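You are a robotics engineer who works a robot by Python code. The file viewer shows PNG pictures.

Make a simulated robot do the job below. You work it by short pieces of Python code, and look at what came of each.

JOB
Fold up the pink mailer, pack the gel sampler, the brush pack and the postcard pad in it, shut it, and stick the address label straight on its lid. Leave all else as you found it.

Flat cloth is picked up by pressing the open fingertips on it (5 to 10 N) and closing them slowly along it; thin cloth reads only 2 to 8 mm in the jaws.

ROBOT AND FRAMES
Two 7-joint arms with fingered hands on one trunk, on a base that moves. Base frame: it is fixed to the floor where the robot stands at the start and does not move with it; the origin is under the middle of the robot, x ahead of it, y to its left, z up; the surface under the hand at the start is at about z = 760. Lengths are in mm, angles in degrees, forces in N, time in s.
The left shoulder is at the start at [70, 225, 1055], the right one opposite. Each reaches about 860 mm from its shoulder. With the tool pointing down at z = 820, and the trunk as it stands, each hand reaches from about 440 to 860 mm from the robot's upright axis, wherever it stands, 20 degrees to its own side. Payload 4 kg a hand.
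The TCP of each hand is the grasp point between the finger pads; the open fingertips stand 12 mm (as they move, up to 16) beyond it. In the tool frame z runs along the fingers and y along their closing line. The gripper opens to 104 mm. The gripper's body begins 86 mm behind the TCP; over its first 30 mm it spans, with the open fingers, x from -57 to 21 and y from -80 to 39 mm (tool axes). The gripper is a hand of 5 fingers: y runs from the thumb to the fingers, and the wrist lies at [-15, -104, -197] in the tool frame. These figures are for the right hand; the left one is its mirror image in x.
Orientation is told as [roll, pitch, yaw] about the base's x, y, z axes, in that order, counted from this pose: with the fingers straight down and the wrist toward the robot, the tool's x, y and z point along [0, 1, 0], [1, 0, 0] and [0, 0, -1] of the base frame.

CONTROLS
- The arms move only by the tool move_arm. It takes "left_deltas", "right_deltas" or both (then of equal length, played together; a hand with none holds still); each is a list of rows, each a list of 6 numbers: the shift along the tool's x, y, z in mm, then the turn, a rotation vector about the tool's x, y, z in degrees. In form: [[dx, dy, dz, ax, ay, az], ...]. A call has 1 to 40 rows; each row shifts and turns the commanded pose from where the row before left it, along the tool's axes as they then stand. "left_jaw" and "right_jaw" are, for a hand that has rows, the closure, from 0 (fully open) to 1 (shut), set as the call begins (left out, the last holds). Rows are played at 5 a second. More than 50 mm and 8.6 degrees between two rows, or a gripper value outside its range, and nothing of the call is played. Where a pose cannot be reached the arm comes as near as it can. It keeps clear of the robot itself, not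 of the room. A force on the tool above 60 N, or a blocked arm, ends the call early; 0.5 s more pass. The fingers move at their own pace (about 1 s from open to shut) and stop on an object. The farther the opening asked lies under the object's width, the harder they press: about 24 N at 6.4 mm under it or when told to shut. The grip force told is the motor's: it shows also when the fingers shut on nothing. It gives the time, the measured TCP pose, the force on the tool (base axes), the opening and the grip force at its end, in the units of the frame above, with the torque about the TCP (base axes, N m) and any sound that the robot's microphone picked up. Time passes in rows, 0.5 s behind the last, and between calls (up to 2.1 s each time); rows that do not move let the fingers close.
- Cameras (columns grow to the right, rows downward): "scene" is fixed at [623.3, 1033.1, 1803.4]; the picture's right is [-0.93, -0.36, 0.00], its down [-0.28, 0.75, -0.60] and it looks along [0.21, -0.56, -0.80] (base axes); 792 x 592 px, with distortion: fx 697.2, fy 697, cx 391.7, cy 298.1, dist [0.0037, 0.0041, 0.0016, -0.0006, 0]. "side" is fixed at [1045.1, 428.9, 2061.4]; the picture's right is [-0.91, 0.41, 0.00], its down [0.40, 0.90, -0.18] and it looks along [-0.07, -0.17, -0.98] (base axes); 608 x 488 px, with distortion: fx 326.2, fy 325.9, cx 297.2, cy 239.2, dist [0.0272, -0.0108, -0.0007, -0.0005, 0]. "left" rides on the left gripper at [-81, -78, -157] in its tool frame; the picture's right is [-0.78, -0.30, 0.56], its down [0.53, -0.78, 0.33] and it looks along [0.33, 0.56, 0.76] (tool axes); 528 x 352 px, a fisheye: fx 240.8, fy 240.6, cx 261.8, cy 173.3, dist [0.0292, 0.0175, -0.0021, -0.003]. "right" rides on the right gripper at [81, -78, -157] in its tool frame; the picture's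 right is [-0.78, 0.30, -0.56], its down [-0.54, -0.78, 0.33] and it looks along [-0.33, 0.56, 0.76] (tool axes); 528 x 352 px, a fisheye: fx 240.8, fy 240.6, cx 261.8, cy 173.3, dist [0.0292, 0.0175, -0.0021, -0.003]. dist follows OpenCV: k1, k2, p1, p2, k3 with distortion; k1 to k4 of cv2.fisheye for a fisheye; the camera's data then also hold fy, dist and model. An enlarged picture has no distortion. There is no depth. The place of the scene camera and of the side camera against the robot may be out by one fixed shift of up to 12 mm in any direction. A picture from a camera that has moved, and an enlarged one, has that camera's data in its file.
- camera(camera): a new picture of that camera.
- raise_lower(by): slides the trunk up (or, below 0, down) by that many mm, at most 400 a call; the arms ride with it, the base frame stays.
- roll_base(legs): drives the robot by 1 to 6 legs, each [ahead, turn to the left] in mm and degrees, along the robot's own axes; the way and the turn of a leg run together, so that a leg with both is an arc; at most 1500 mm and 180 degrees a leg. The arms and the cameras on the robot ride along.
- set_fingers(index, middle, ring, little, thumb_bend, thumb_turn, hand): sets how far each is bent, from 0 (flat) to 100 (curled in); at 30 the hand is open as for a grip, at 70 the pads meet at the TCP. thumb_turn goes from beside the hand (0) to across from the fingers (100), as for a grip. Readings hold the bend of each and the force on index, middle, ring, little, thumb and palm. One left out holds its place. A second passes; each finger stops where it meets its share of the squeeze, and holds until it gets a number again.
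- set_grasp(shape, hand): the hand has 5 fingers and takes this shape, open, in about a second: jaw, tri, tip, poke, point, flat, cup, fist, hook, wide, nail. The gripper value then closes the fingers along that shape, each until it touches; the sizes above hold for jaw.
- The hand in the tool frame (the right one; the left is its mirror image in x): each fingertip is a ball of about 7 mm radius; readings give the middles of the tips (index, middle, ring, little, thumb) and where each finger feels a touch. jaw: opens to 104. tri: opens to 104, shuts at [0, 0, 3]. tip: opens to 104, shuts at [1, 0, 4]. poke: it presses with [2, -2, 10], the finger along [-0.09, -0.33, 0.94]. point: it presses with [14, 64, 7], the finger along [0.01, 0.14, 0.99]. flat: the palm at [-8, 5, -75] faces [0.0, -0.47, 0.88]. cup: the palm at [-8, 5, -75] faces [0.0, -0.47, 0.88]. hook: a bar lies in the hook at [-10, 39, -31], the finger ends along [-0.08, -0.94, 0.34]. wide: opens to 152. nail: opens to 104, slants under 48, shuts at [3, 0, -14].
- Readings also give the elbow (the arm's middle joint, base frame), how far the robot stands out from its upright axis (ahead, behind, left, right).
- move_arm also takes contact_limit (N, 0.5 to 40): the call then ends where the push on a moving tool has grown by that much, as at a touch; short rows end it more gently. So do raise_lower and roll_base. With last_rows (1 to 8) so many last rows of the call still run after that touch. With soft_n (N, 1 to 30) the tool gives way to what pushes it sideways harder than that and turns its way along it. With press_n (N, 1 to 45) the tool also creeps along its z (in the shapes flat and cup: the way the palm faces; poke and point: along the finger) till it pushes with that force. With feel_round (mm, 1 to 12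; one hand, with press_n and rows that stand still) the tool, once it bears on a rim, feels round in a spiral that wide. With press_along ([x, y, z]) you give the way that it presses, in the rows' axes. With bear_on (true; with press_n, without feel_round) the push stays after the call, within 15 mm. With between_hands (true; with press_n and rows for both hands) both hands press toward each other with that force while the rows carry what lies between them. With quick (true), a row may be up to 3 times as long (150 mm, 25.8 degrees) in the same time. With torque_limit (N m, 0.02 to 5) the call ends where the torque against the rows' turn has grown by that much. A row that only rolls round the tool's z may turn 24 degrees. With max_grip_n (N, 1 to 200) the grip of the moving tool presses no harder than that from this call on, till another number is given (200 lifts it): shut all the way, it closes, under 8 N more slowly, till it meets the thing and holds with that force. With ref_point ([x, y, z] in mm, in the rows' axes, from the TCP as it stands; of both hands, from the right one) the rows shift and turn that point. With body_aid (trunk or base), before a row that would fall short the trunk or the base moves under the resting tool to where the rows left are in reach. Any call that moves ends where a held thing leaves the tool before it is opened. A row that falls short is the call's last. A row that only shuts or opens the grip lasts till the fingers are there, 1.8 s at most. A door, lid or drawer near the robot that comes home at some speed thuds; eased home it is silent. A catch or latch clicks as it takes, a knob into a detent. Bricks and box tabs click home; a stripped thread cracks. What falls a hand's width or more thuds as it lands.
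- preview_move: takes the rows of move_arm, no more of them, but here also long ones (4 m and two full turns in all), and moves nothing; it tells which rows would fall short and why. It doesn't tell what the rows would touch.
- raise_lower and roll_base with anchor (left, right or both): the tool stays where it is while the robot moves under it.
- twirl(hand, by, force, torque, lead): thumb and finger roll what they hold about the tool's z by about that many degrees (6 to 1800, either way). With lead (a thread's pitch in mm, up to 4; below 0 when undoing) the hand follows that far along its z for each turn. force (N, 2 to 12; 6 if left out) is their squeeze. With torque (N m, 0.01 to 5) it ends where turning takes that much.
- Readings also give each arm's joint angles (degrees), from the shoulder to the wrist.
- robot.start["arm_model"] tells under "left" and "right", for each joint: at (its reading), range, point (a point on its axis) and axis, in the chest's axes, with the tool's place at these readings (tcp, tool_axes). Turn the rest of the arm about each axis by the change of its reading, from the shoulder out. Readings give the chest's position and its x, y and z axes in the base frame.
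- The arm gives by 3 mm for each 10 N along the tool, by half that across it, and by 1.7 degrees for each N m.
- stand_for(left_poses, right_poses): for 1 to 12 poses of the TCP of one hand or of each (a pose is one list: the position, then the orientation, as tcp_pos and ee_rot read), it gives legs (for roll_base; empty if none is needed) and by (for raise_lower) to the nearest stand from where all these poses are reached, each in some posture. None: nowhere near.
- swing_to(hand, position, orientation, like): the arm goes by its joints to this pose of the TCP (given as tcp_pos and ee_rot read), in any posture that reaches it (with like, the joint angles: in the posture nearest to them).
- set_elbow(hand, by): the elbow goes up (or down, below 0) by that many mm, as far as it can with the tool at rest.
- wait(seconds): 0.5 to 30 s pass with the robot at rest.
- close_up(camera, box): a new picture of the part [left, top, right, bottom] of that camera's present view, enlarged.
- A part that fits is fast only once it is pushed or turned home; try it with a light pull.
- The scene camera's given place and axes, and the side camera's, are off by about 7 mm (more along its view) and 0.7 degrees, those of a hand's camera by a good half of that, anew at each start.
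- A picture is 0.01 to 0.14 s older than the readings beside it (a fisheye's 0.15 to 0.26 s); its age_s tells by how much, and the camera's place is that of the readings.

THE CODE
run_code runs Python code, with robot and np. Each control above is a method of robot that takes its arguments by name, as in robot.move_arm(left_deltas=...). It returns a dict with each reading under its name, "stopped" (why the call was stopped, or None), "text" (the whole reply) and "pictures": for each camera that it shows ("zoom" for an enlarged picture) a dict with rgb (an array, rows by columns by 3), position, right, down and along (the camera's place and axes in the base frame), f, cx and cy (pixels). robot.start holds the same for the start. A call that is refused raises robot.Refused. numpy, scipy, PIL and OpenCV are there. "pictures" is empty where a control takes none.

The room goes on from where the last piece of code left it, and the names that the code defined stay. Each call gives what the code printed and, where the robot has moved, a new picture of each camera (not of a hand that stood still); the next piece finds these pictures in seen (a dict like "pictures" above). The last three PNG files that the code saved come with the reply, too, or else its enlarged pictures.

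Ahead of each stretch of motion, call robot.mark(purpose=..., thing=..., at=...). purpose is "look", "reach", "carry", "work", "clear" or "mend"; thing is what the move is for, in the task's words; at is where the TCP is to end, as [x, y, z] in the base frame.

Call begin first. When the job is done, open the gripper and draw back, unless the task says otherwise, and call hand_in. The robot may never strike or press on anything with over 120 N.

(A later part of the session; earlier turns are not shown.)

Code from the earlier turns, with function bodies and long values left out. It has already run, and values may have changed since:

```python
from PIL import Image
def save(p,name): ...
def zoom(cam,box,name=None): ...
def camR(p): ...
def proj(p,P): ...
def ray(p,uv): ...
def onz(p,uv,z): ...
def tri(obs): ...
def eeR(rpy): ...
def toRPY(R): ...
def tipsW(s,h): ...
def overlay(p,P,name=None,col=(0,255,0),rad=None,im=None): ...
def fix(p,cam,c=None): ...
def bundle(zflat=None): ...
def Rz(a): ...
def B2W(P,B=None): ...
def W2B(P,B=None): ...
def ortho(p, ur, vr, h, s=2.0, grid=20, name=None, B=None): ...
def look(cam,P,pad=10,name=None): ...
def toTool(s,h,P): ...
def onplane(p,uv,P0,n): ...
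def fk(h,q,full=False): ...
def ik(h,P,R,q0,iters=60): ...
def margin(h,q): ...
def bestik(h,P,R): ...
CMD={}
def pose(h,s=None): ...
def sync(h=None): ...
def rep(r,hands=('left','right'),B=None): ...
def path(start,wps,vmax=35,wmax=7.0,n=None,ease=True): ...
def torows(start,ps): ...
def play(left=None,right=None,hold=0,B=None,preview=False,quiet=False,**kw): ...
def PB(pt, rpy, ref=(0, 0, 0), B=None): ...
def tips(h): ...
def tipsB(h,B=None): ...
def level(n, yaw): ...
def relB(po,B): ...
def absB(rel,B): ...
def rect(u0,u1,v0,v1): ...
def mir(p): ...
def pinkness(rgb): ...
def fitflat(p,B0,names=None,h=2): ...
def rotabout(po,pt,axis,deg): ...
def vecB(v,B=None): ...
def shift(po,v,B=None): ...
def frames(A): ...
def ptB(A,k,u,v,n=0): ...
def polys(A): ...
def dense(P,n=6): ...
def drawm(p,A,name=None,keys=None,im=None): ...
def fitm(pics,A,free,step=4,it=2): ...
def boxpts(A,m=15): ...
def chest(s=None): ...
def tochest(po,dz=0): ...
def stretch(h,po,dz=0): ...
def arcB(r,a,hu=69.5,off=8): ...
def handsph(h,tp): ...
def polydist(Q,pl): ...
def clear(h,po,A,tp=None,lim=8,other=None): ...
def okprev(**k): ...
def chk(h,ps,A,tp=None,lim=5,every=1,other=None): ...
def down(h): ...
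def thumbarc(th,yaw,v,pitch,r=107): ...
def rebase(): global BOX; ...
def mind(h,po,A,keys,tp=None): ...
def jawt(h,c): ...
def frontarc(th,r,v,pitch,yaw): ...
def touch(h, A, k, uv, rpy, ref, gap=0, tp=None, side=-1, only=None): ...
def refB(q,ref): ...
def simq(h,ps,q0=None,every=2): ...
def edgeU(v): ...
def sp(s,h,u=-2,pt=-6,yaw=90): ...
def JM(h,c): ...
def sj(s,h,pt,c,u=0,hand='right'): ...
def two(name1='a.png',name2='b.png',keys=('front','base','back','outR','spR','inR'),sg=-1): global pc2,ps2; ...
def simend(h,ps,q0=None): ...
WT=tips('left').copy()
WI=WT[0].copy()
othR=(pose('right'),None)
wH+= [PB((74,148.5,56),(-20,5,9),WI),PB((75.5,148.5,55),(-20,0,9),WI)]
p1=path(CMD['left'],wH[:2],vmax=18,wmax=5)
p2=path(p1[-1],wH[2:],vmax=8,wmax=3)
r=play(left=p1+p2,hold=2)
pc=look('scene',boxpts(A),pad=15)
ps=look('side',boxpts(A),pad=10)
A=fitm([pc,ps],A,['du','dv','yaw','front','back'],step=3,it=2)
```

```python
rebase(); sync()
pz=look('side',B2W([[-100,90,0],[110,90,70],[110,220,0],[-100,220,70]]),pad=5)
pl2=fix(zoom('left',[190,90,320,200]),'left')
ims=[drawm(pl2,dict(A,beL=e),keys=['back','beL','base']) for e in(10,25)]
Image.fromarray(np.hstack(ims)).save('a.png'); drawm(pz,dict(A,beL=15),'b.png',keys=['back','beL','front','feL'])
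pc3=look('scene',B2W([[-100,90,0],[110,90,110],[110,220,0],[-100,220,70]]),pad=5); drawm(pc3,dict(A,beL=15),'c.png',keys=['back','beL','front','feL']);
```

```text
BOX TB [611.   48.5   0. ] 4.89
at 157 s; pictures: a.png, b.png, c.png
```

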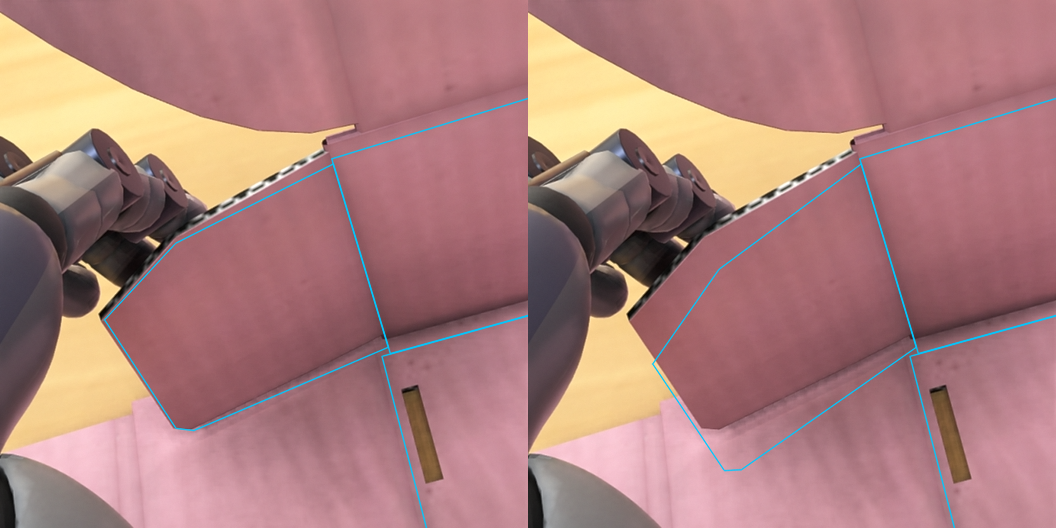

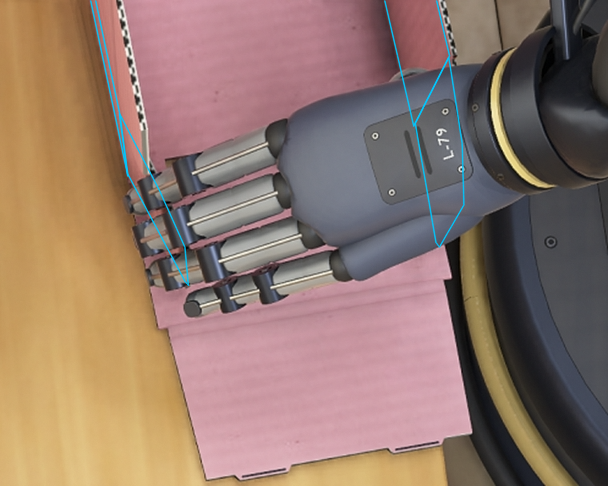

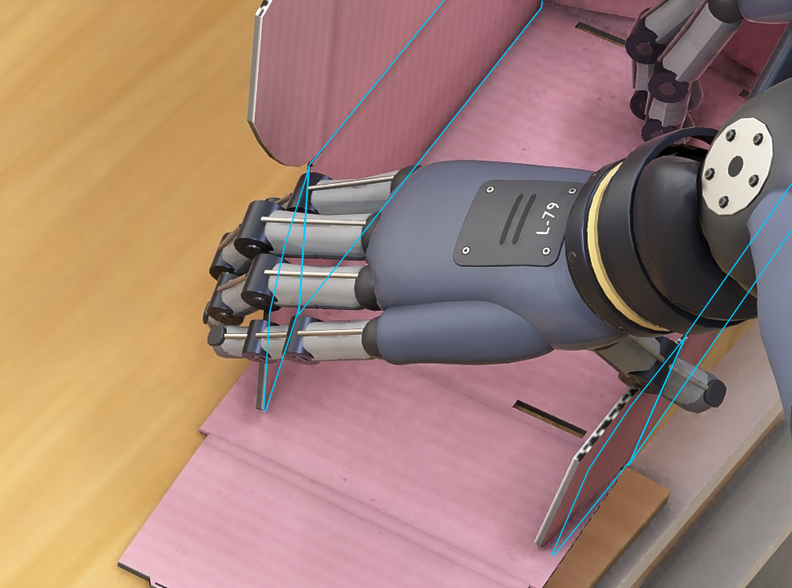

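```python
P,R=CMD['left']; ct=P+R@np.array([2.3,-67.4,-18.2])
g=rotabout(CMD['left'],ct,vecB([0,1,0]),4.0); g=shift(g,(-2.5,0,0)); print(refB(g,WI),refB(g,WT[4]))
robot.mark(purpose='work',thing='pink mailer',at=g[0].tolist())
r=play(left=path(CMD['left'],[g],n=5),hold=2); rep(r,('right',)); print(r.get('left_touch'),tipsB('left'))
A.update(back=87,front=88,beL=10,feL=3)
pc=look('scene',boxpts(A),pad=15); ps=look('side',boxpts(A),pad=10)
A=fitm([pc,ps],A,['du','dv','yaw','front','back'],step=3,it=2); drawm(pc,A,'a.png'); drawm(ps,A,'b.png');
```

```text
[ 74.  149.2  51.8] [-88.5 129.3  68.1]
t 158.8 stopped: None
  left tcpB [ -6.2 137.   47.6] rpyB [-19.7   5.2   8.8] F_B [0.5 1.3 6.6] w 151.8 g 0.2 ff [2.1, 0.1, 0.0, 0.0, 4.6, 0.0]
   left_mean force [0.02, 1.45, 6.5]
   right_mean force [-0.72, 0.78, 13.95]
   err left [ 1.5 -0.3  1.8] 0.9
   >> left joints allow a turn about the tool's z of: [40.0, -80.0]
t 158.8 stopped: None
  right tcpB [-51.3 -56.   18.9] rpyB [-0.2  6.1  8.5] F_B [ 0.   0.  15.8] w 71.1 g 0.1 ff [1.5, 14.0, 0.0, 0.1, 0.0, 0.0]
   left_mean force [0.02, 1.45, 6.5]
   right_mean force [-0.72, 0.78, 13.95]
[[-7.5, 72.9, -28.8], None, None, None, [1.6, -68.2, -19.1]] [[ 76.4 149.3  56.5]
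 [ 74.3 165.3  49.9]
 [ 72.5 182.   45.8]
 [ 62.3 203.1  60. ]
 [-88.5 129.4  69.4]]
{'pitch': 0.0, 'dh': 0.0, 'du': 0.2, 'front': 87.0, 'dv': -0.4, 'yaw': 0.1, 'back': 82.6, 'lid': 1.5, 'outL': 0.1, 'outR': 45.4, 'duR': 2.9, 'feR': 64.0, 'beR': 64.0, 'spR': 22.0, 'inR': 20.0, 'beL': 10.0, 'feL': 3.0}
at 159 s; pictures: scene, left, side, a.png, b.png
```

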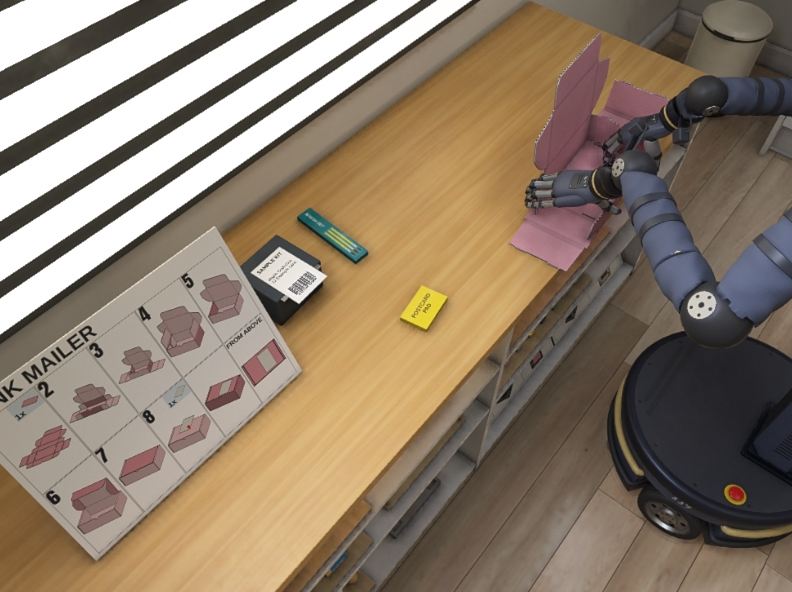

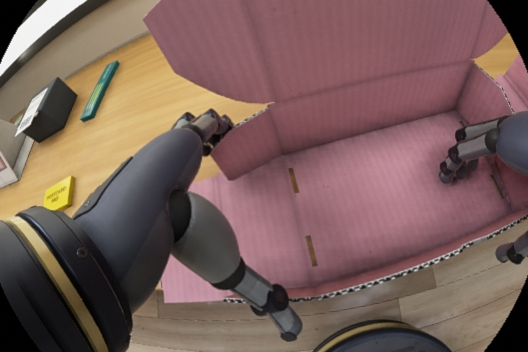

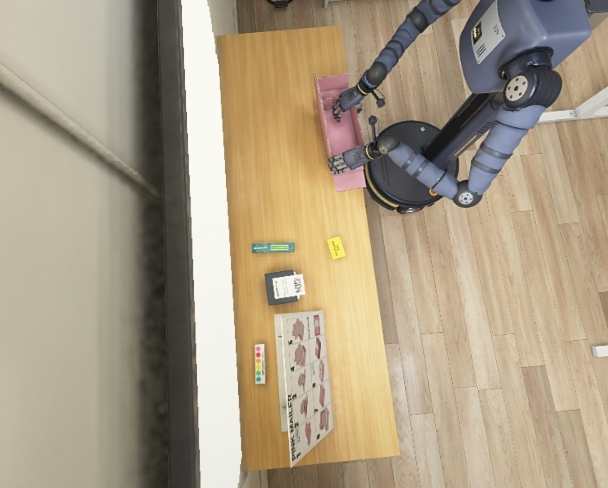

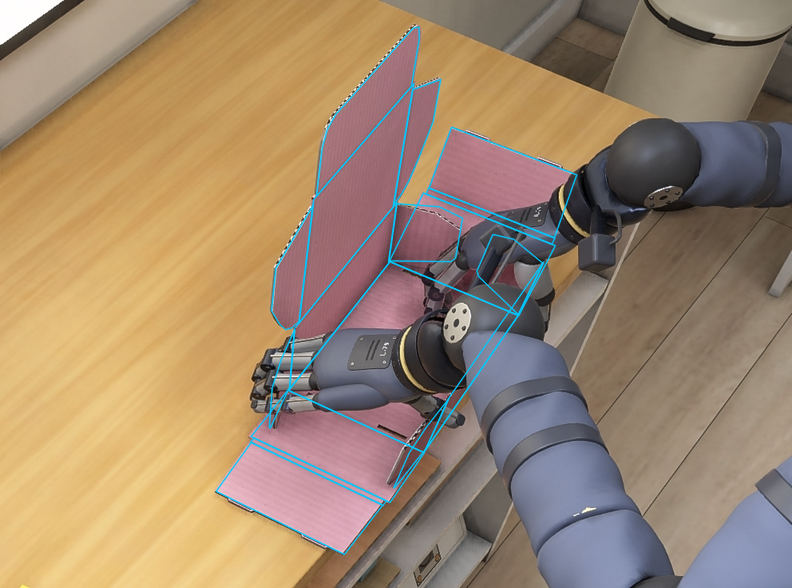

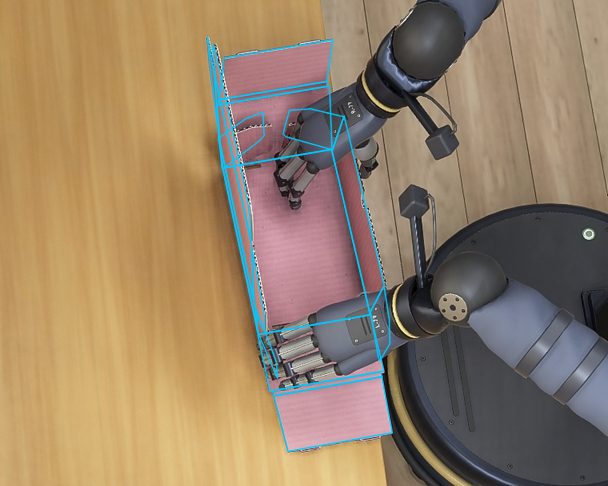

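```python
rebase(); A.update(front=88,back=83,feR=80,beR=85); oth=(pose('left'),None)
c=0.43; JT_=jawt('right',c)
P,R=pose('right'); CMD['right']=(P+[0,0,-8],R)
w=[(P+vecB([-2,0,35]),R),PB((-62,-62,112),(0,4,10)),PB((-60,-130,178),(0,-5,40)),PB((-25,-215,175),(0,-18,75)),sj(-92,150,-28,c),sj(-92,114,-33,c)]
pr=path(CMD['right'],w,vmax=27,wmax=7.5); chk('right',pr[5:],A,JT_,lim=5,other=oth)
w2=[sj(-68,113,-33,c),sj(-19,118,-33,c),sj(22,120,-33,c),sj(43,106,-33,c),sj(52,87,-33,c)]; w3=[sj(43,48,-9,0.63),sj(15,22,0,0.9)]
fut=path(pr[-1],w2+w3,vmax=22); print(simend('right',pr),simend('right',pr+fut),len(pr),len(fut)); okprev(right=pr+fut)
robot.mark(purpose='reach',thing='pink mailer',at=pr[-1][0].tolist())
r=play(right=pr,right_jaw=c); rep(r,('left',)); print(r['right_joint angles'],tipsB('right'),tipsB('left'))
pc=look('scene',boxpts(A),pad=15); ps=look('side',boxpts(A),pad=10)
A=fitm([pc,ps],A,['du','dv','yaw','roll','front','back','outR'],step=3,it=2); drawm(pc,A,'a.png'); drawm(ps,A,'b.png');
```

```text
BOX TB [611.2  48.1   0. ] 5.01
(True, 21, [37, 33, -31, 53, 113, -90, -101]) (True, 21, [40, 24, -53, 72, 79, -68, -68]) 19 15
t 163.1 stopped: None
  right tcpB [  -9.7 -237.4   98.4] rpyB [  2.5 -32.8  88.4] F_B [ 0.7 -0.9  0.7] w 57.8 g 0.0 ff [0.0, 0.0, 0.0, 0.0, 0.0, 0.0]
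   err right [-1.7  1.  -1.2] 2.1
   >> right joints allow a turn about the tool's z of: [250.0, -80.0]
t 163.1 stopped: None
  left tcpB [ -5.8 138.4  47.3] rpyB [-19.8   5.7   8.6] F_B [-1.   1.5  5.9] w 151.8 g 0.1 ff [1.5, 0.0, 0.1, 0.0, 5.4, 0.0]
[35.7, 30.5, -26.0, 52.5, 108.6, -92.5, -98.1] [[ -15.7 -204.4  114.3]
 [   2.2 -204.1  115. ]
 [  18.4 -206.8  117.2]
 [  33.4 -210.9  129.1]
 [ -10.4 -268.2   75.2]] [[ 77.1 150.3  55.5]
 [ 74.7 166.4  48.9]
 [ 72.9 183.   44.7]
 [ 64.1 204.9  58.9]
 [-88.1 131.1  69.8]]
{'pitch': 0.0, 'dh': 0.0, 'du': 0.0, 'front': 87.2, 'dv': 0.8, 'yaw': -0.1, 'back': 83.0, 'lid': 1.5, 'outL': 0.1, 'outR': 44.2, 'duR': 2.9, 'feR': 80.0, 'beR': 85.0, 'spR': 22.0, 'inR': 20.0, 'beL': 10.0, 'feL': 3.0, 'roll': 0.3}
at 163 s; pictures: scene, right, side, a.png, b.png
```

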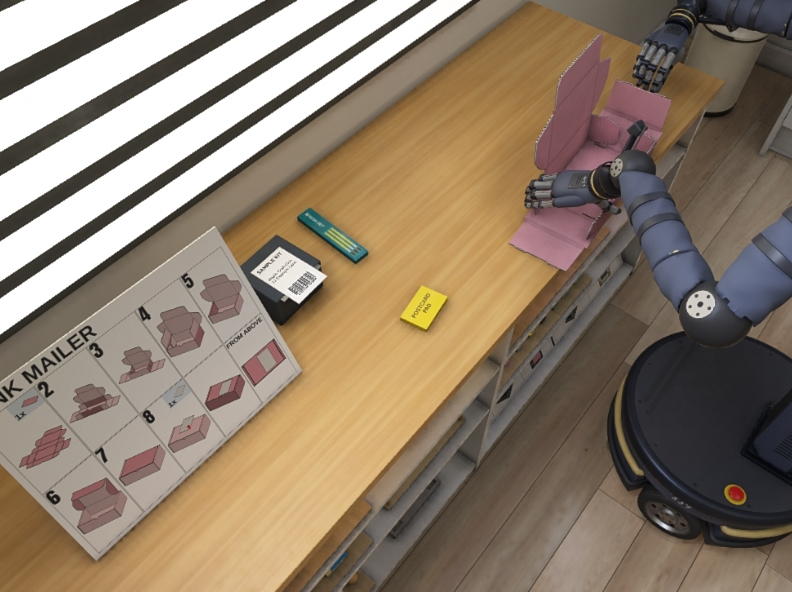

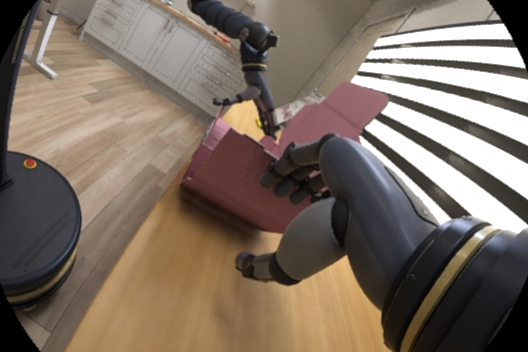

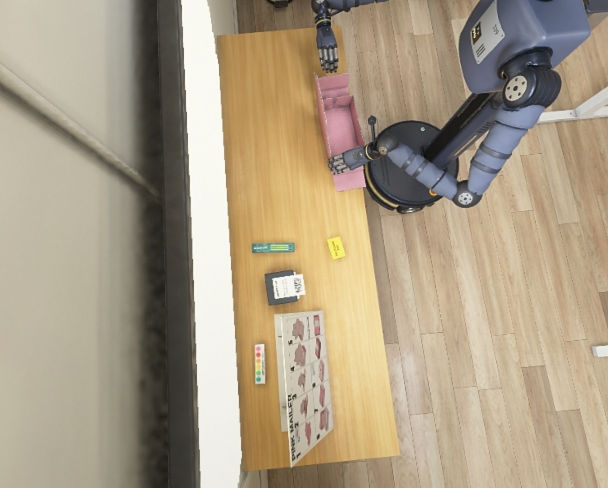

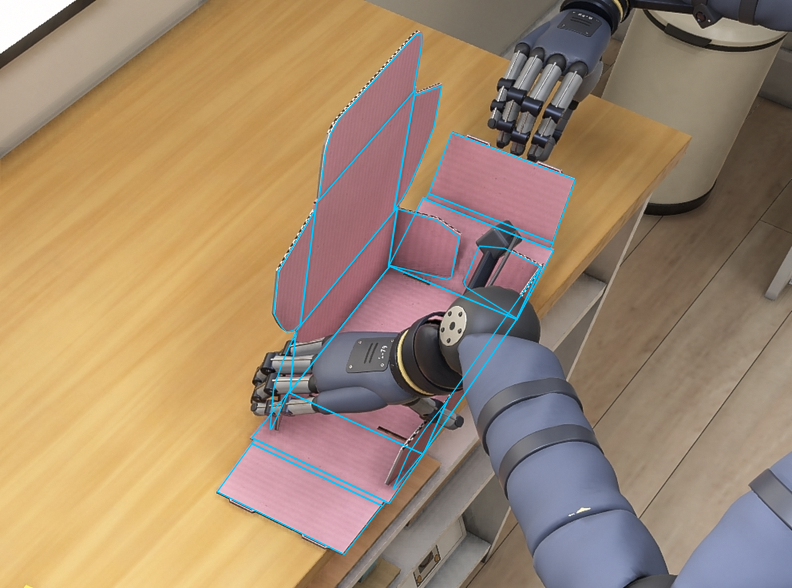

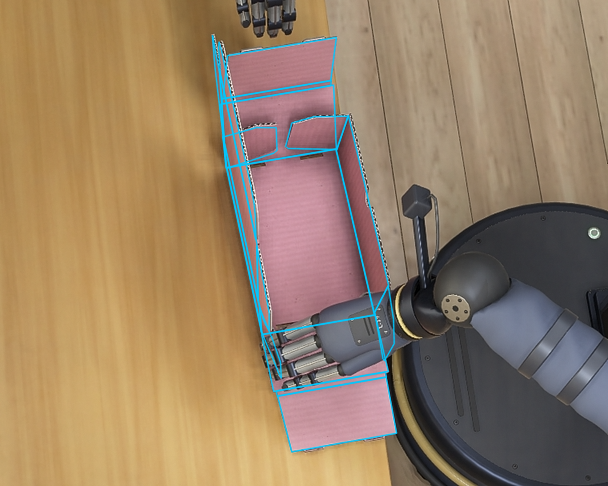

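```python
rebase(); A['roll']=0; sync('right')
w2=[sj(-68,112,-33,c,-3),sj(-19,116,-33,c,-3),sj(20,118,-33,c,-3),sj(41,105,-33,c,-3),sj(51,88,-33,c,-3)]
pr=path(CMD['right'],w2,vmax=10,wmax=4); okprev(right=pr)
robot.mark(purpose='work',thing='pink mailer',at=pr[-1][0].tolist())
r=play(right=pr,hold=2); rep(r,('left',)); print(r.get('right_touch'),tipsB('right'))
A.update(outR=92,spR=50,inR=38,feR=92,beR=92)
pc=look('scene',boxpts(A),pad=15); ps=look('side',boxpts(A),pad=10)
A=fitm([pc,ps],A,['du','dv','yaw','front','back'],step=3,it=2)
two(keys=('front','base','back','outR','spR','inR','feR','beR')); zoom('right',[130,50,400,280],'c.png');
```

```text
BOX TB [611.2  48.9   0. ] 4.9
t 167.2 stopped: None
  right tcpB [ -9.3 -96.6  73.9] rpyB [ -0.3 -32.7  90.4] F_B [ 0.6 -1.2  1.3] w 58.7 g 0.1 ff [0.0, 1.5, 0.0, 0.1, 0.0, 0.0]
   left_mean force [-0.23, 0.87, 5.77]
   right_mean force [-0.29, -1.01, 1.41]
   err right [ 1.7 -1.3  0.3] 0.5
   >> right joints allow a turn about the tool's z of: [180.0, -90.0]
t 167.2 stopped: None
  left tcpB [ -5.8 137.6  47.4] rpyB [-19.8   5.6   8.9] F_B [-0.1  0.4  5.4] w 151.8 g 0.0 ff [1.7, 0.1, 0.1, 0.1, 5.2, 0.1]
   left_mean force [-0.23, 0.87, 5.77]
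   right_mean force [-0.29, -1.01, 1.41]
[None, [-9.8, 35.7, 12.3], None, None, None] [[ -15.2  -63.2   91.1]
 [   1.6  -63.2   90.8]
 [  17.7  -65.7   93.8]
 [  32.3  -69.7  106.2]
 [  -8.8 -127.5   50.7]]
{'pitch': 0.0, 'dh': 0.0, 'du': -0.6, 'front': 88.6, 'dv': -0.7, 'yaw': -0.2, 'back': 83.5, 'lid': 1.5, 'outL': 0.1, 'outR': 92.0, 'duR': 2.9, 'feR': 92.0, 'beR': 92.0, 'spR': 50.0, 'inR': 38.0, 'beL': 10.0, 'feL': 3.0, 'roll': 0.0}
at 167 s; pictures: scene, right, side, a.png, b.png, c.png
```

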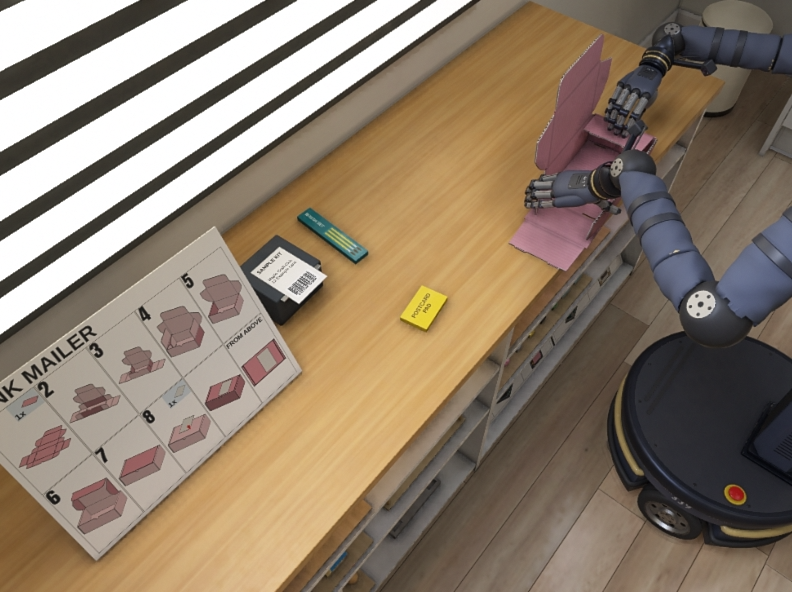

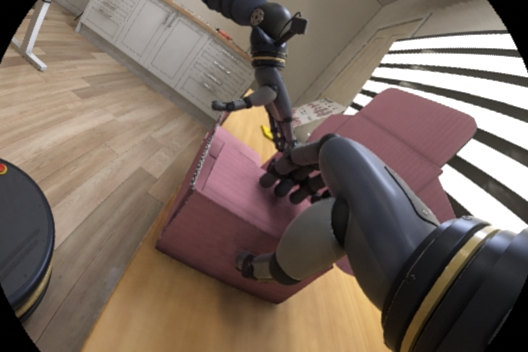

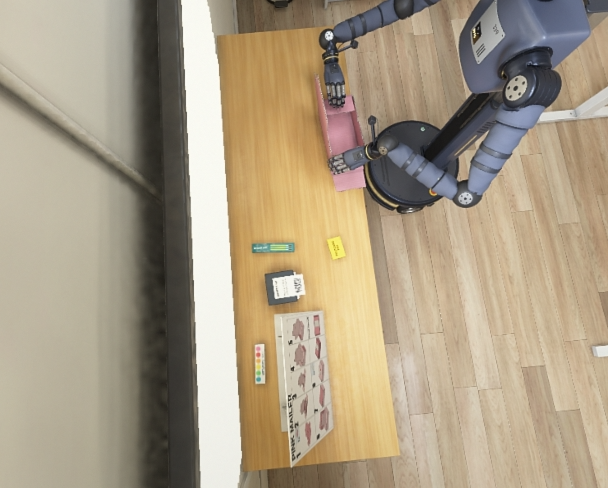

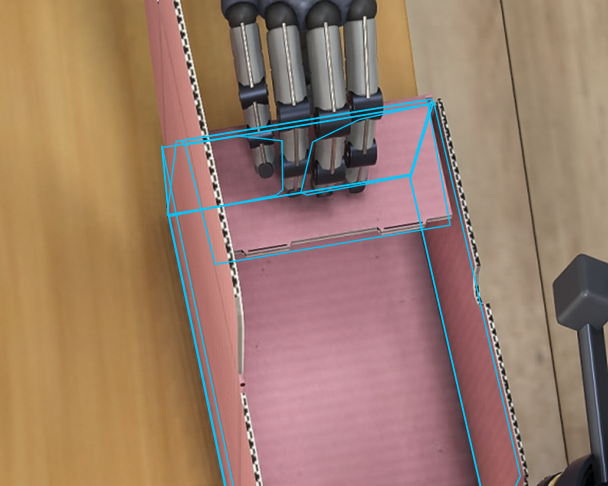

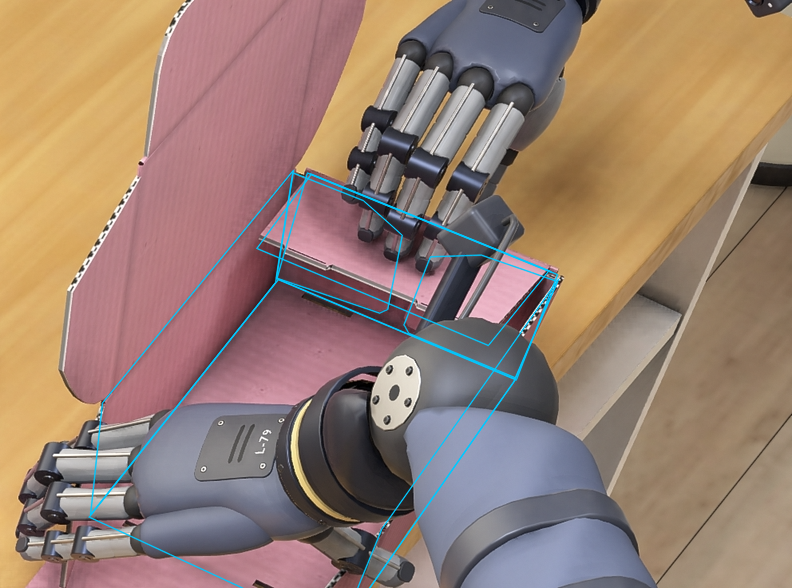

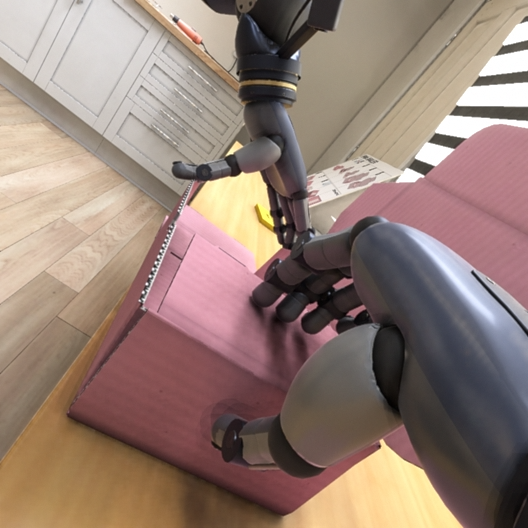

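```python
rebase(); c2=0.6; J2=jawt('right',c2); TT=J2[4]
def st(s,h,pt,ref,u=-8,sg=-1): return PB((u,sg*(112-s),h),(0,pt,-90*sg),ref)
w=[st(-10,53,-30,TT),st(-10,47,-18,TT),st(-12,42,-6,TT),st(-17,37,2,TT)]
pr=path(CMD['right'],w,vmax=6,wmax=3.5); okprev(right=pr); print(len(pr),W2B(pr[-1][0]+J2@pr[-1][1].T))
print(clear('right',pr[-1],dict(A,outR=84,spR=85,inR=65),J2,lim=5,other=(pose('left'),None)))
robot.mark(purpose='work',thing='pink mailer',at=pr[-1][0].tolist())
r=play(right=pr,hold=2,right_jaw=c2,max_grip_n=10); rep(r,('left',)); print(r.get('right_touch'),tipsB('right'))
A.update(outR=86,spR=85,inR=62,feR=88,beR=88)
pc=look('scene',boxpts(A),pad=15); ps=look('side',boxpts(A),pad=10)
A=fitm([pc,ps],A,['du','dv','yaw','front','back'],step=3,it=2)
two(keys=('front','base','back','outR','spR','inR')); zoom('left',[400,20,528,260],'c.png');
```

```text
BOX TB [610.6  48.2   0. ] 4.74
13 [[ -14.   -72.5   34. ]
 [   3.   -72.5   33.6]
 [  19.4  -71.3   37.6]
 [  34.4  -70.8   52.4]
 [  -8.  -129.    37. ]]
{'thumbM/outR': -3, 'thumbM/spR': -2, 'indexT/inR': 1, 'middleT/inR': 1, 'thenar/outR': 2, 'thenar/spR': 2, 'thumbM/inR': 3}
t 170.0 stopped: stopped in row 12 (right hand): the held thing left the tool; the commanded pose is now the measured one
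  right tcpB [ -7.2 -99.7  47.4] rpyB [-0.4 -2.9 90.1] F_B [-0.1  1.4  2.1] w 41.8 g 0.0 ff [0.7, 1.2, 0.1, 0.0, 0.0, 0.0]
   err right [0.8 0.4 5.9] 4.9
   >> right joints allow a turn about the tool's z of: [140.0, -120.0]
   >> stopped in row 12 (right hand): the held thing left the tool; the commanded pose is now the measured one
t 170.0 stopped: stopped in row 12 (right hand): the held thing left the tool; the commanded pose is now the measured one
  left tcpB [ -6.6 137.3  48.5] rpyB [-19.8   5.9   9. ] F_B [-0.7  0.8  3.5] w 152.2 g 0.1 ff [1.0, 0.0, 0.0, 0.0, 3.4, 0.0]
[[5.4, 23.8, 7.5], [-11.5, 25.7, 10.3], None, None, None] [[ -13.2  -71.    44.8]
 [   4.2  -70.8   45. ]
 [  20.3  -70.5   49.5]
 [  35.2  -70.4   60.7]
 [  -8.2 -128.9   43. ]]
{'pitch': 0.0, 'dh': 0.0, 'du': -0.3, 'front': 88.7, 'dv': 0.1, 'yaw': -0.1, 'back': 84.7, 'lid': 1.5, 'outL': 0.1, 'outR': 86.0, 'duR': 2.9, 'feR': 88.0, 'beR': 88.0, 'spR': 85.0, 'inR': 62.0, 'beL': 10.0, 'feL': 3.0, 'roll': 0.0}
at 170 s; pictures: scene, right, side, a.png, b.png, c.png
```

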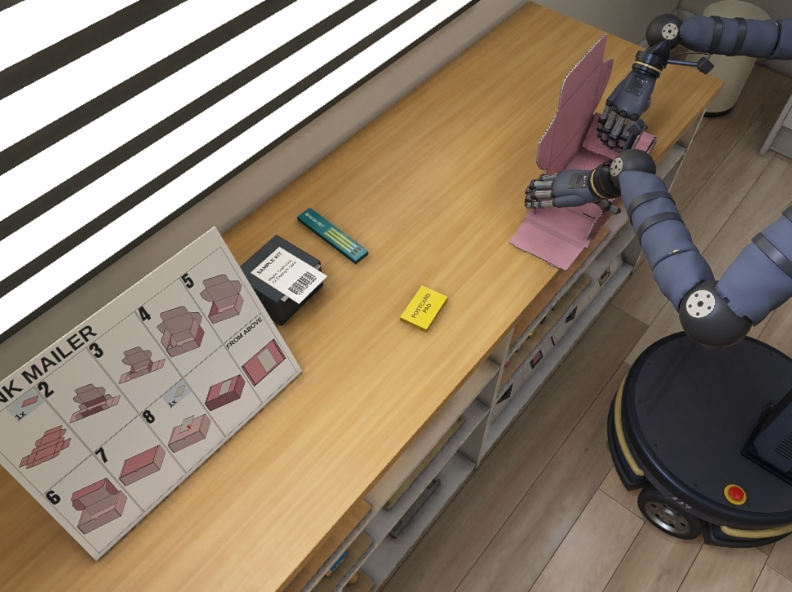

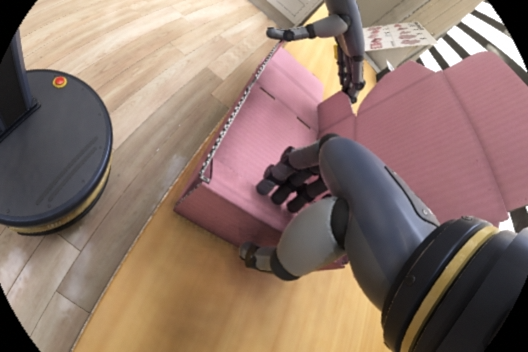

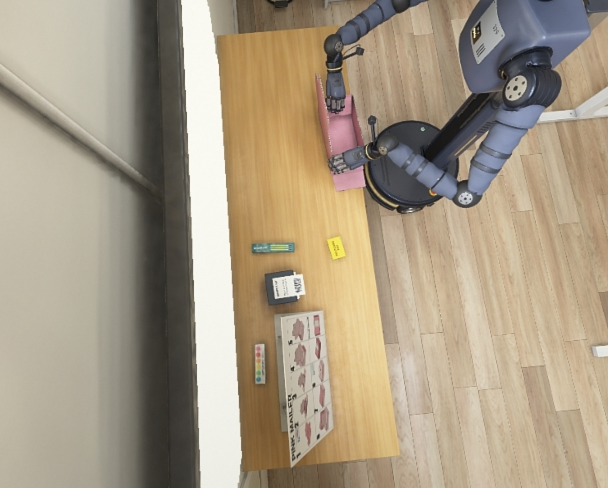

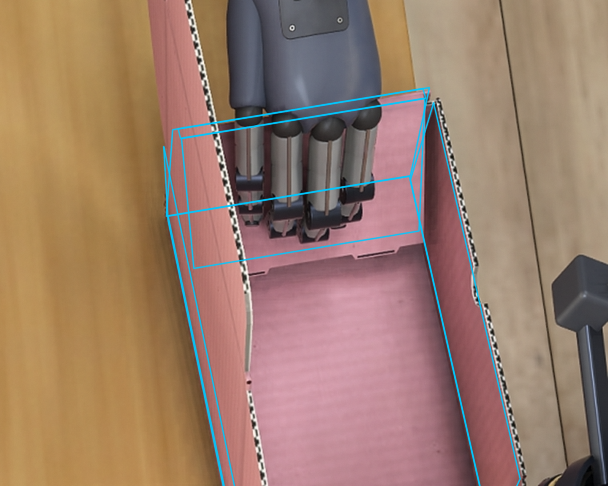

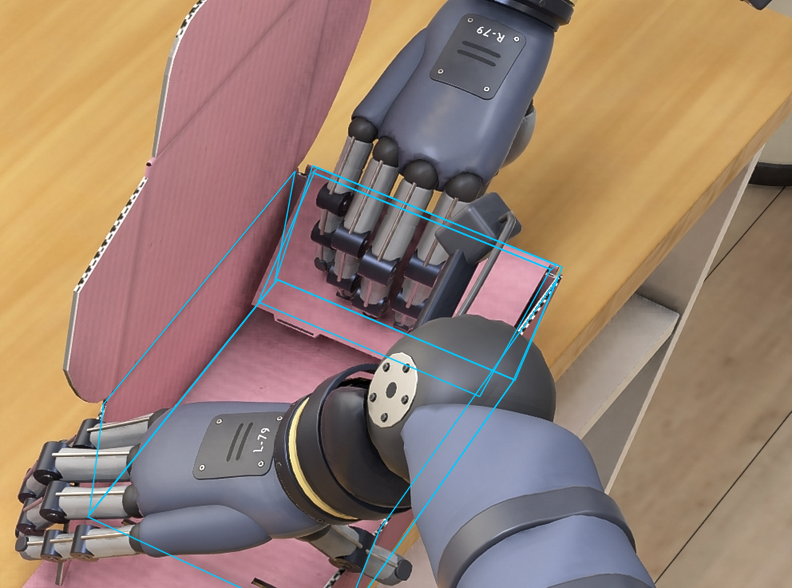

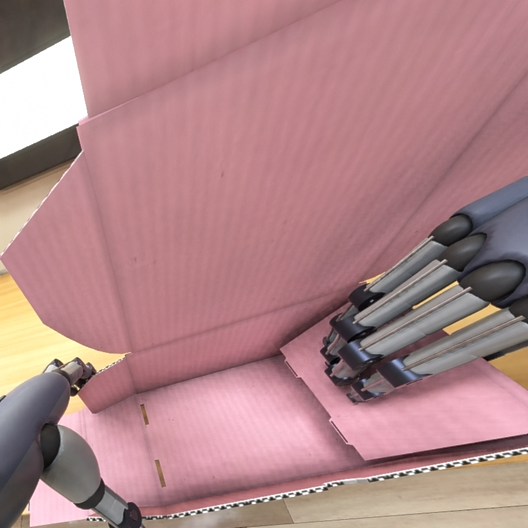

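```python
rebase()
g=PB((-8,-109.5,30),(0,0,90))
pr=path(CMD['right'],[PB((-8,-107,40),(0,-1,90)),g],n=4,ease=False); okprev(right=pr)
robot.mark(purpose='work',thing='pink mailer',at=g[0].tolist())
r=play(right=pr,hold=6,right_jaw=1.0,max_grip_n=7); rep(r,('left',)); print(r.get('right_touch'),tipsB('right'))
A.update(outR=90,spR=90,inR=88,feR=90,beR=90)
pc=look('scene',boxpts(A),pad=15); ps=look('side',boxpts(A),pad=10)
A=fitm([pc,ps],A,['du','dv','yaw','front','back'],step=3,it=2)
two(keys=('front','base','back','outR','spR','inR')); zoom('left',[430,70,528,230],'c.png');
```

```text
BOX TB [610.3  48.2   0. ] 4.66
t 172.5 stopped: None
  right tcpB [  -7.8 -109.4   30.8] rpyB [-0.2 -0.1 89.9] F_B [-0.1 -1.4 -0.6] w 29.5 g 6.8 ff [1.3, 0.5, 0.1, 0.0, 3.9, 0.0]
   left_mean force [0.21, -0.12, 2.46]
   right_mean force [-0.08, 0.0, 0.79]
   err right [0.2 0.1 0.8] 0.2
   >> right joints allow a turn about the tool's z of: [140.0, -120.0]
t 172.5 stopped: None
  left tcpB [ -6.2 137.3  48.1] rpyB [-19.8   5.9   9.1] F_B [0.1 0.8 2.9] w 151.4 g 0.0 ff [1.1, 0.1, 0.0, 0.0, 1.9, 0.0]
   left_mean force [0.21, -0.12, 2.46]
   right_mean force [-0.08, 0.0, 0.79]
[[4.7, 19.2, 5.5], [-10.2, 18.4, 5.4], None, None, [0.1, -8.4, 1.9]] [[ -14.   -85.3   27.7]
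 [   3.4  -84.6   26.6]
 [  18.3  -85.4   30.7]
 [  34.3  -85.4   42.8]
 [  -8.2 -124.3   28.8]]
{'pitch': 0.0, 'dh': 0.0, 'du': 0.7, 'front': 88.3, 'dv': -4.3, 'yaw': -0.5, 'back': 84.6, 'lid': 1.5, 'outL': 0.1, 'outR': 90.0, 'duR': 2.9, 'feR': 90.0, 'beR': 90.0, 'spR': 90.0, 'inR': 88.0, 'beL': 10.0, 'feL': 3.0, 'roll': 0.0}
at 172 s; pictures: scene, right, side, a.png, b.png, c.png
```

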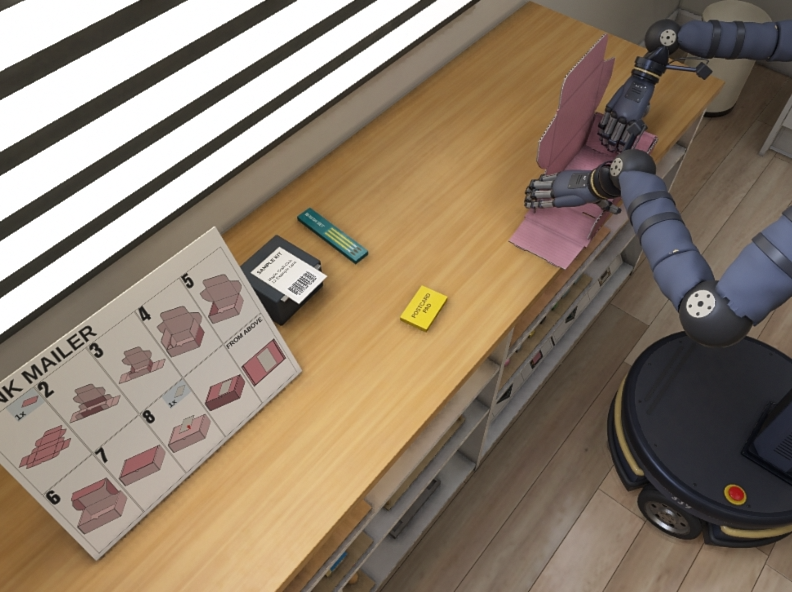

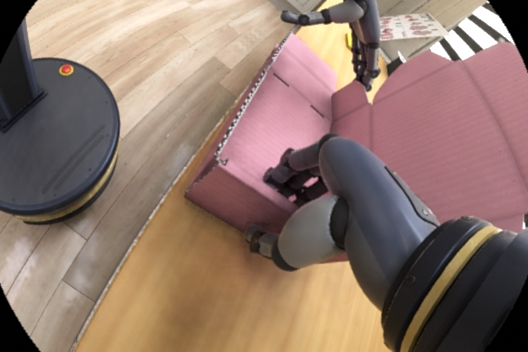

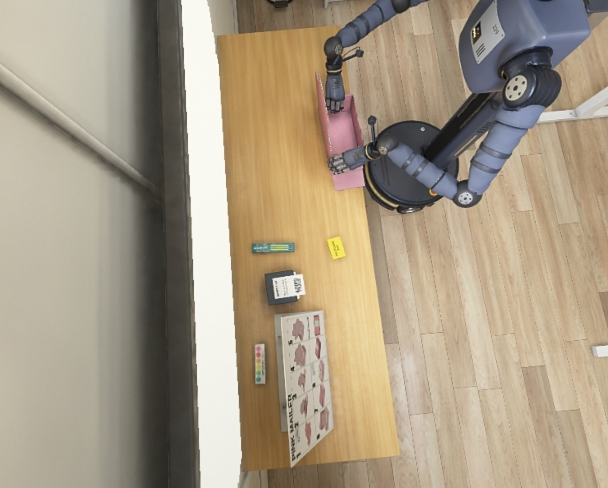

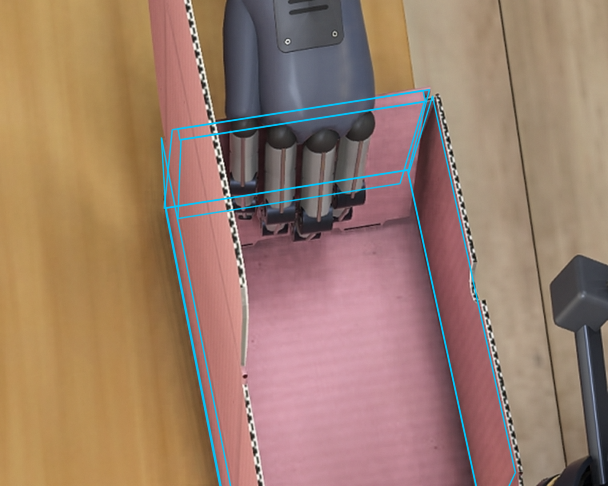

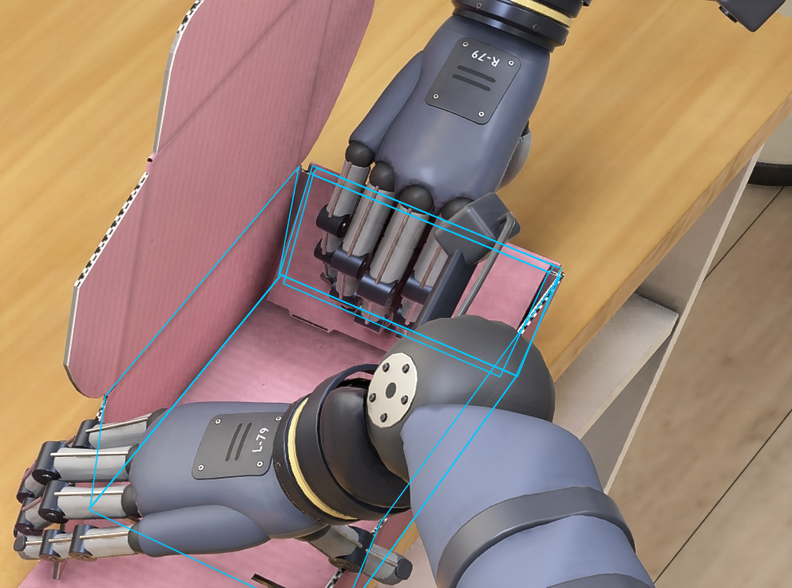

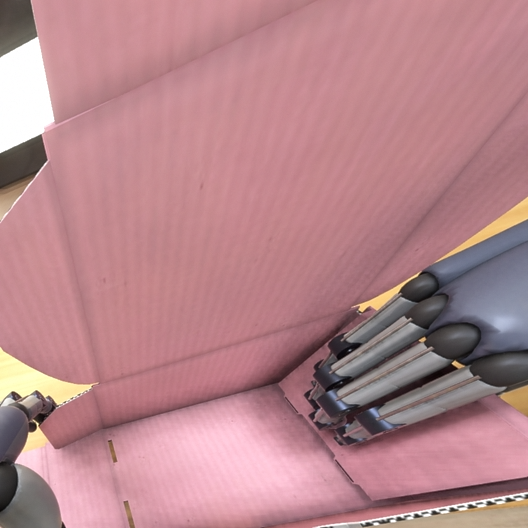

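```python
rebase()
r=play(right=[shift(CMD['right'],(0,-1.5,0))],hold=6,right_jaw=1.0,max_grip_n=20); rep(r,('left',)); print(r.get('right_touch'),tipsB('right'))
pc=look('scene',boxpts(A),pad=15); ps=look('side',boxpts(A),pad=10)
A=fitm([pc,ps],A,['du','dv','yaw','front','back'],step=3,it=2)
two(keys=('front','base','back','outR','spR','inR')); zoom('left',[440,110,528,215],'c.png');
```

```text
BOX TB [611.3  44.    0. ] 4.16
t 173.9 stopped: None
  right tcpB [  -8.2 -106.8   31. ] rpyB [-0.2 -0.4 90.4] F_B [-0.6 -0.6  0.3] w 26.6 g 19.8 ff [7.7, 3.4, 2.2, 0.1, 14.5, 0.0]
   left_mean force [0.06, 0.62, 1.7]
   right_mean force [-0.13, -1.02, 0.16]
   err right [-0.4 -0.1  1. ] 0.5
   >> right joints allow a turn about the tool's z of: [140.0, -120.0]
t 173.9 stopped: None
  left tcpB [ -8.1 141.9  48. ] rpyB [-19.7   5.9   9.6] F_B [-0.2  1.6  1.8] w 151.8 g 0.1 ff [1.1, 0.1, 0.0, 0.0, 1.9, 0.0]
   left_mean force [0.06, 0.62, 1.7]
   right_mean force [-0.13, -1.02, 0.16]
[[5.4, 17.9, 4.8], [-11.2, 18.0, 5.3], [-28.3, 16.5, 1.8], None, [-0.4, -7.2, 2.5]] [[ -13.9  -83.8   28.1]
 [   3.5  -83.6   28.4]
 [  19.5  -85.2   30.9]
 [  33.3  -84.3   44.6]
 [  -8.5 -118.2   29.6]]
{'pitch': 0.0, 'dh': 0.0, 'du': -0.3, 'front': 88.6, 'dv': 0.5, 'yaw': -0.1, 'back': 84.6, 'lid': 1.5, 'outL': 0.1, 'outR': 90.0, 'duR': 2.9, 'feR': 90.0, 'beR': 90.0, 'spR': 90.0, 'inR': 88.0, 'beL': 10.0, 'feL': 3.0, 'roll': 0.0}
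at 174 s; pictures: scene, side, a.png, b.png, c.png
```

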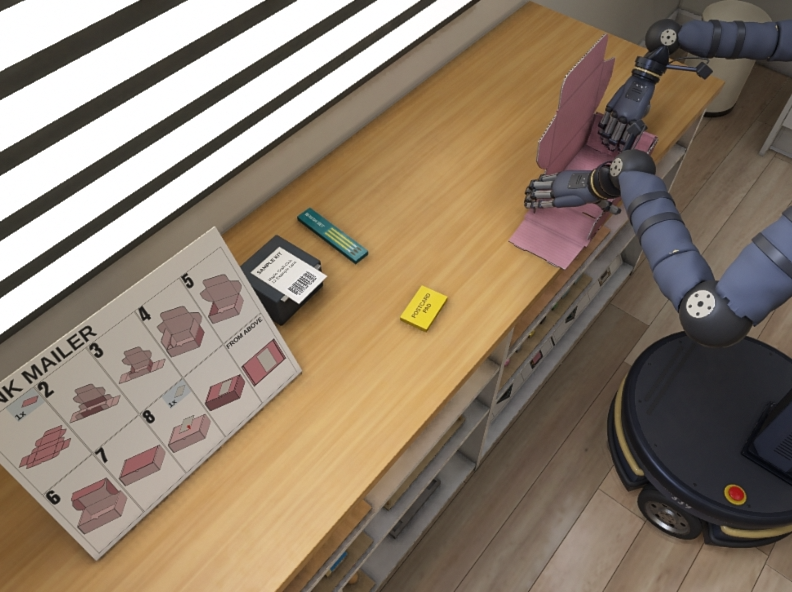

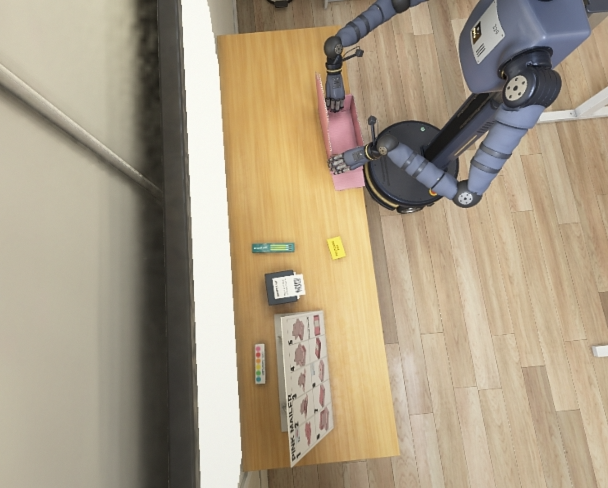

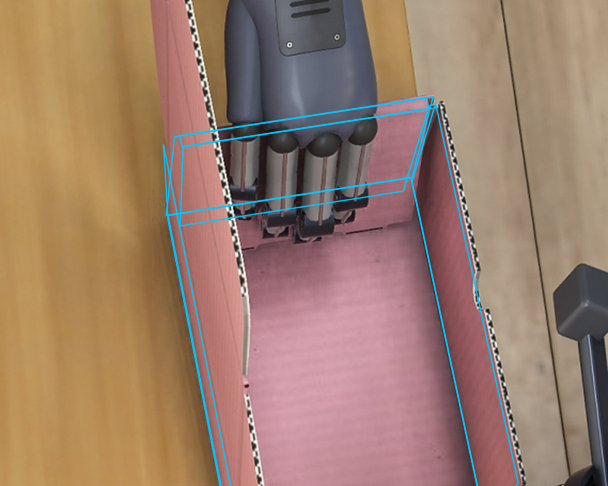

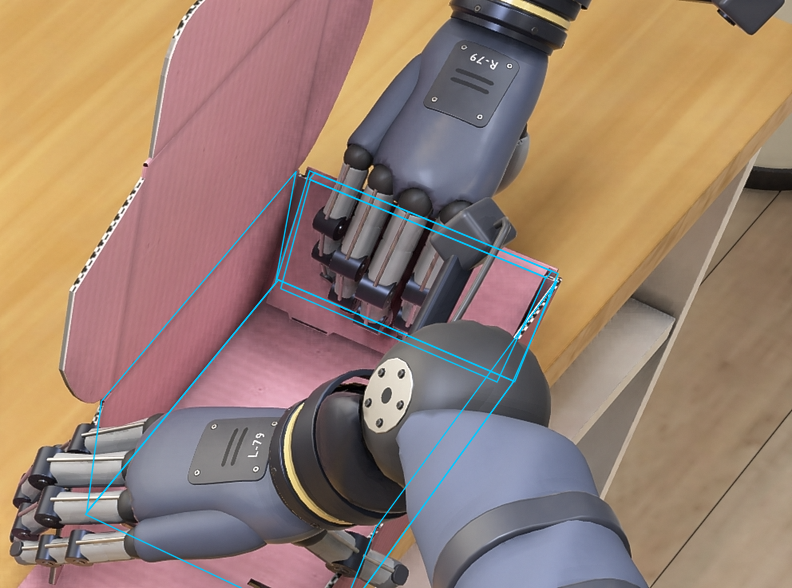

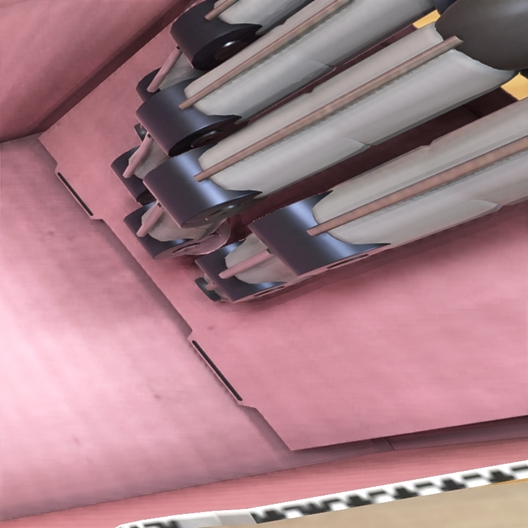

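```python
rebase()
p=look('right',B2W([[-70,-120,60],[-70,-85,85],[-40,-120,80],[-70,-85,55]]),pad=4); save(p,'a.png')
ims=[drawm(p,dict(A,spR=a,inR=160-a),keys=['outR','spR','inR']) for a in(90,125)]; Image.fromarray(np.hstack(ims)).save('b.png')
p=look('scene',B2W([[-70,-120,60],[-70,-85,85],[-40,-120,80],[-70,-85,55]]),pad=14,name='c.png')
```

```text
BOX TB [611.   44.4   0. ] 4.06
at 174 s; pictures: a.png, b.png, c.png
```

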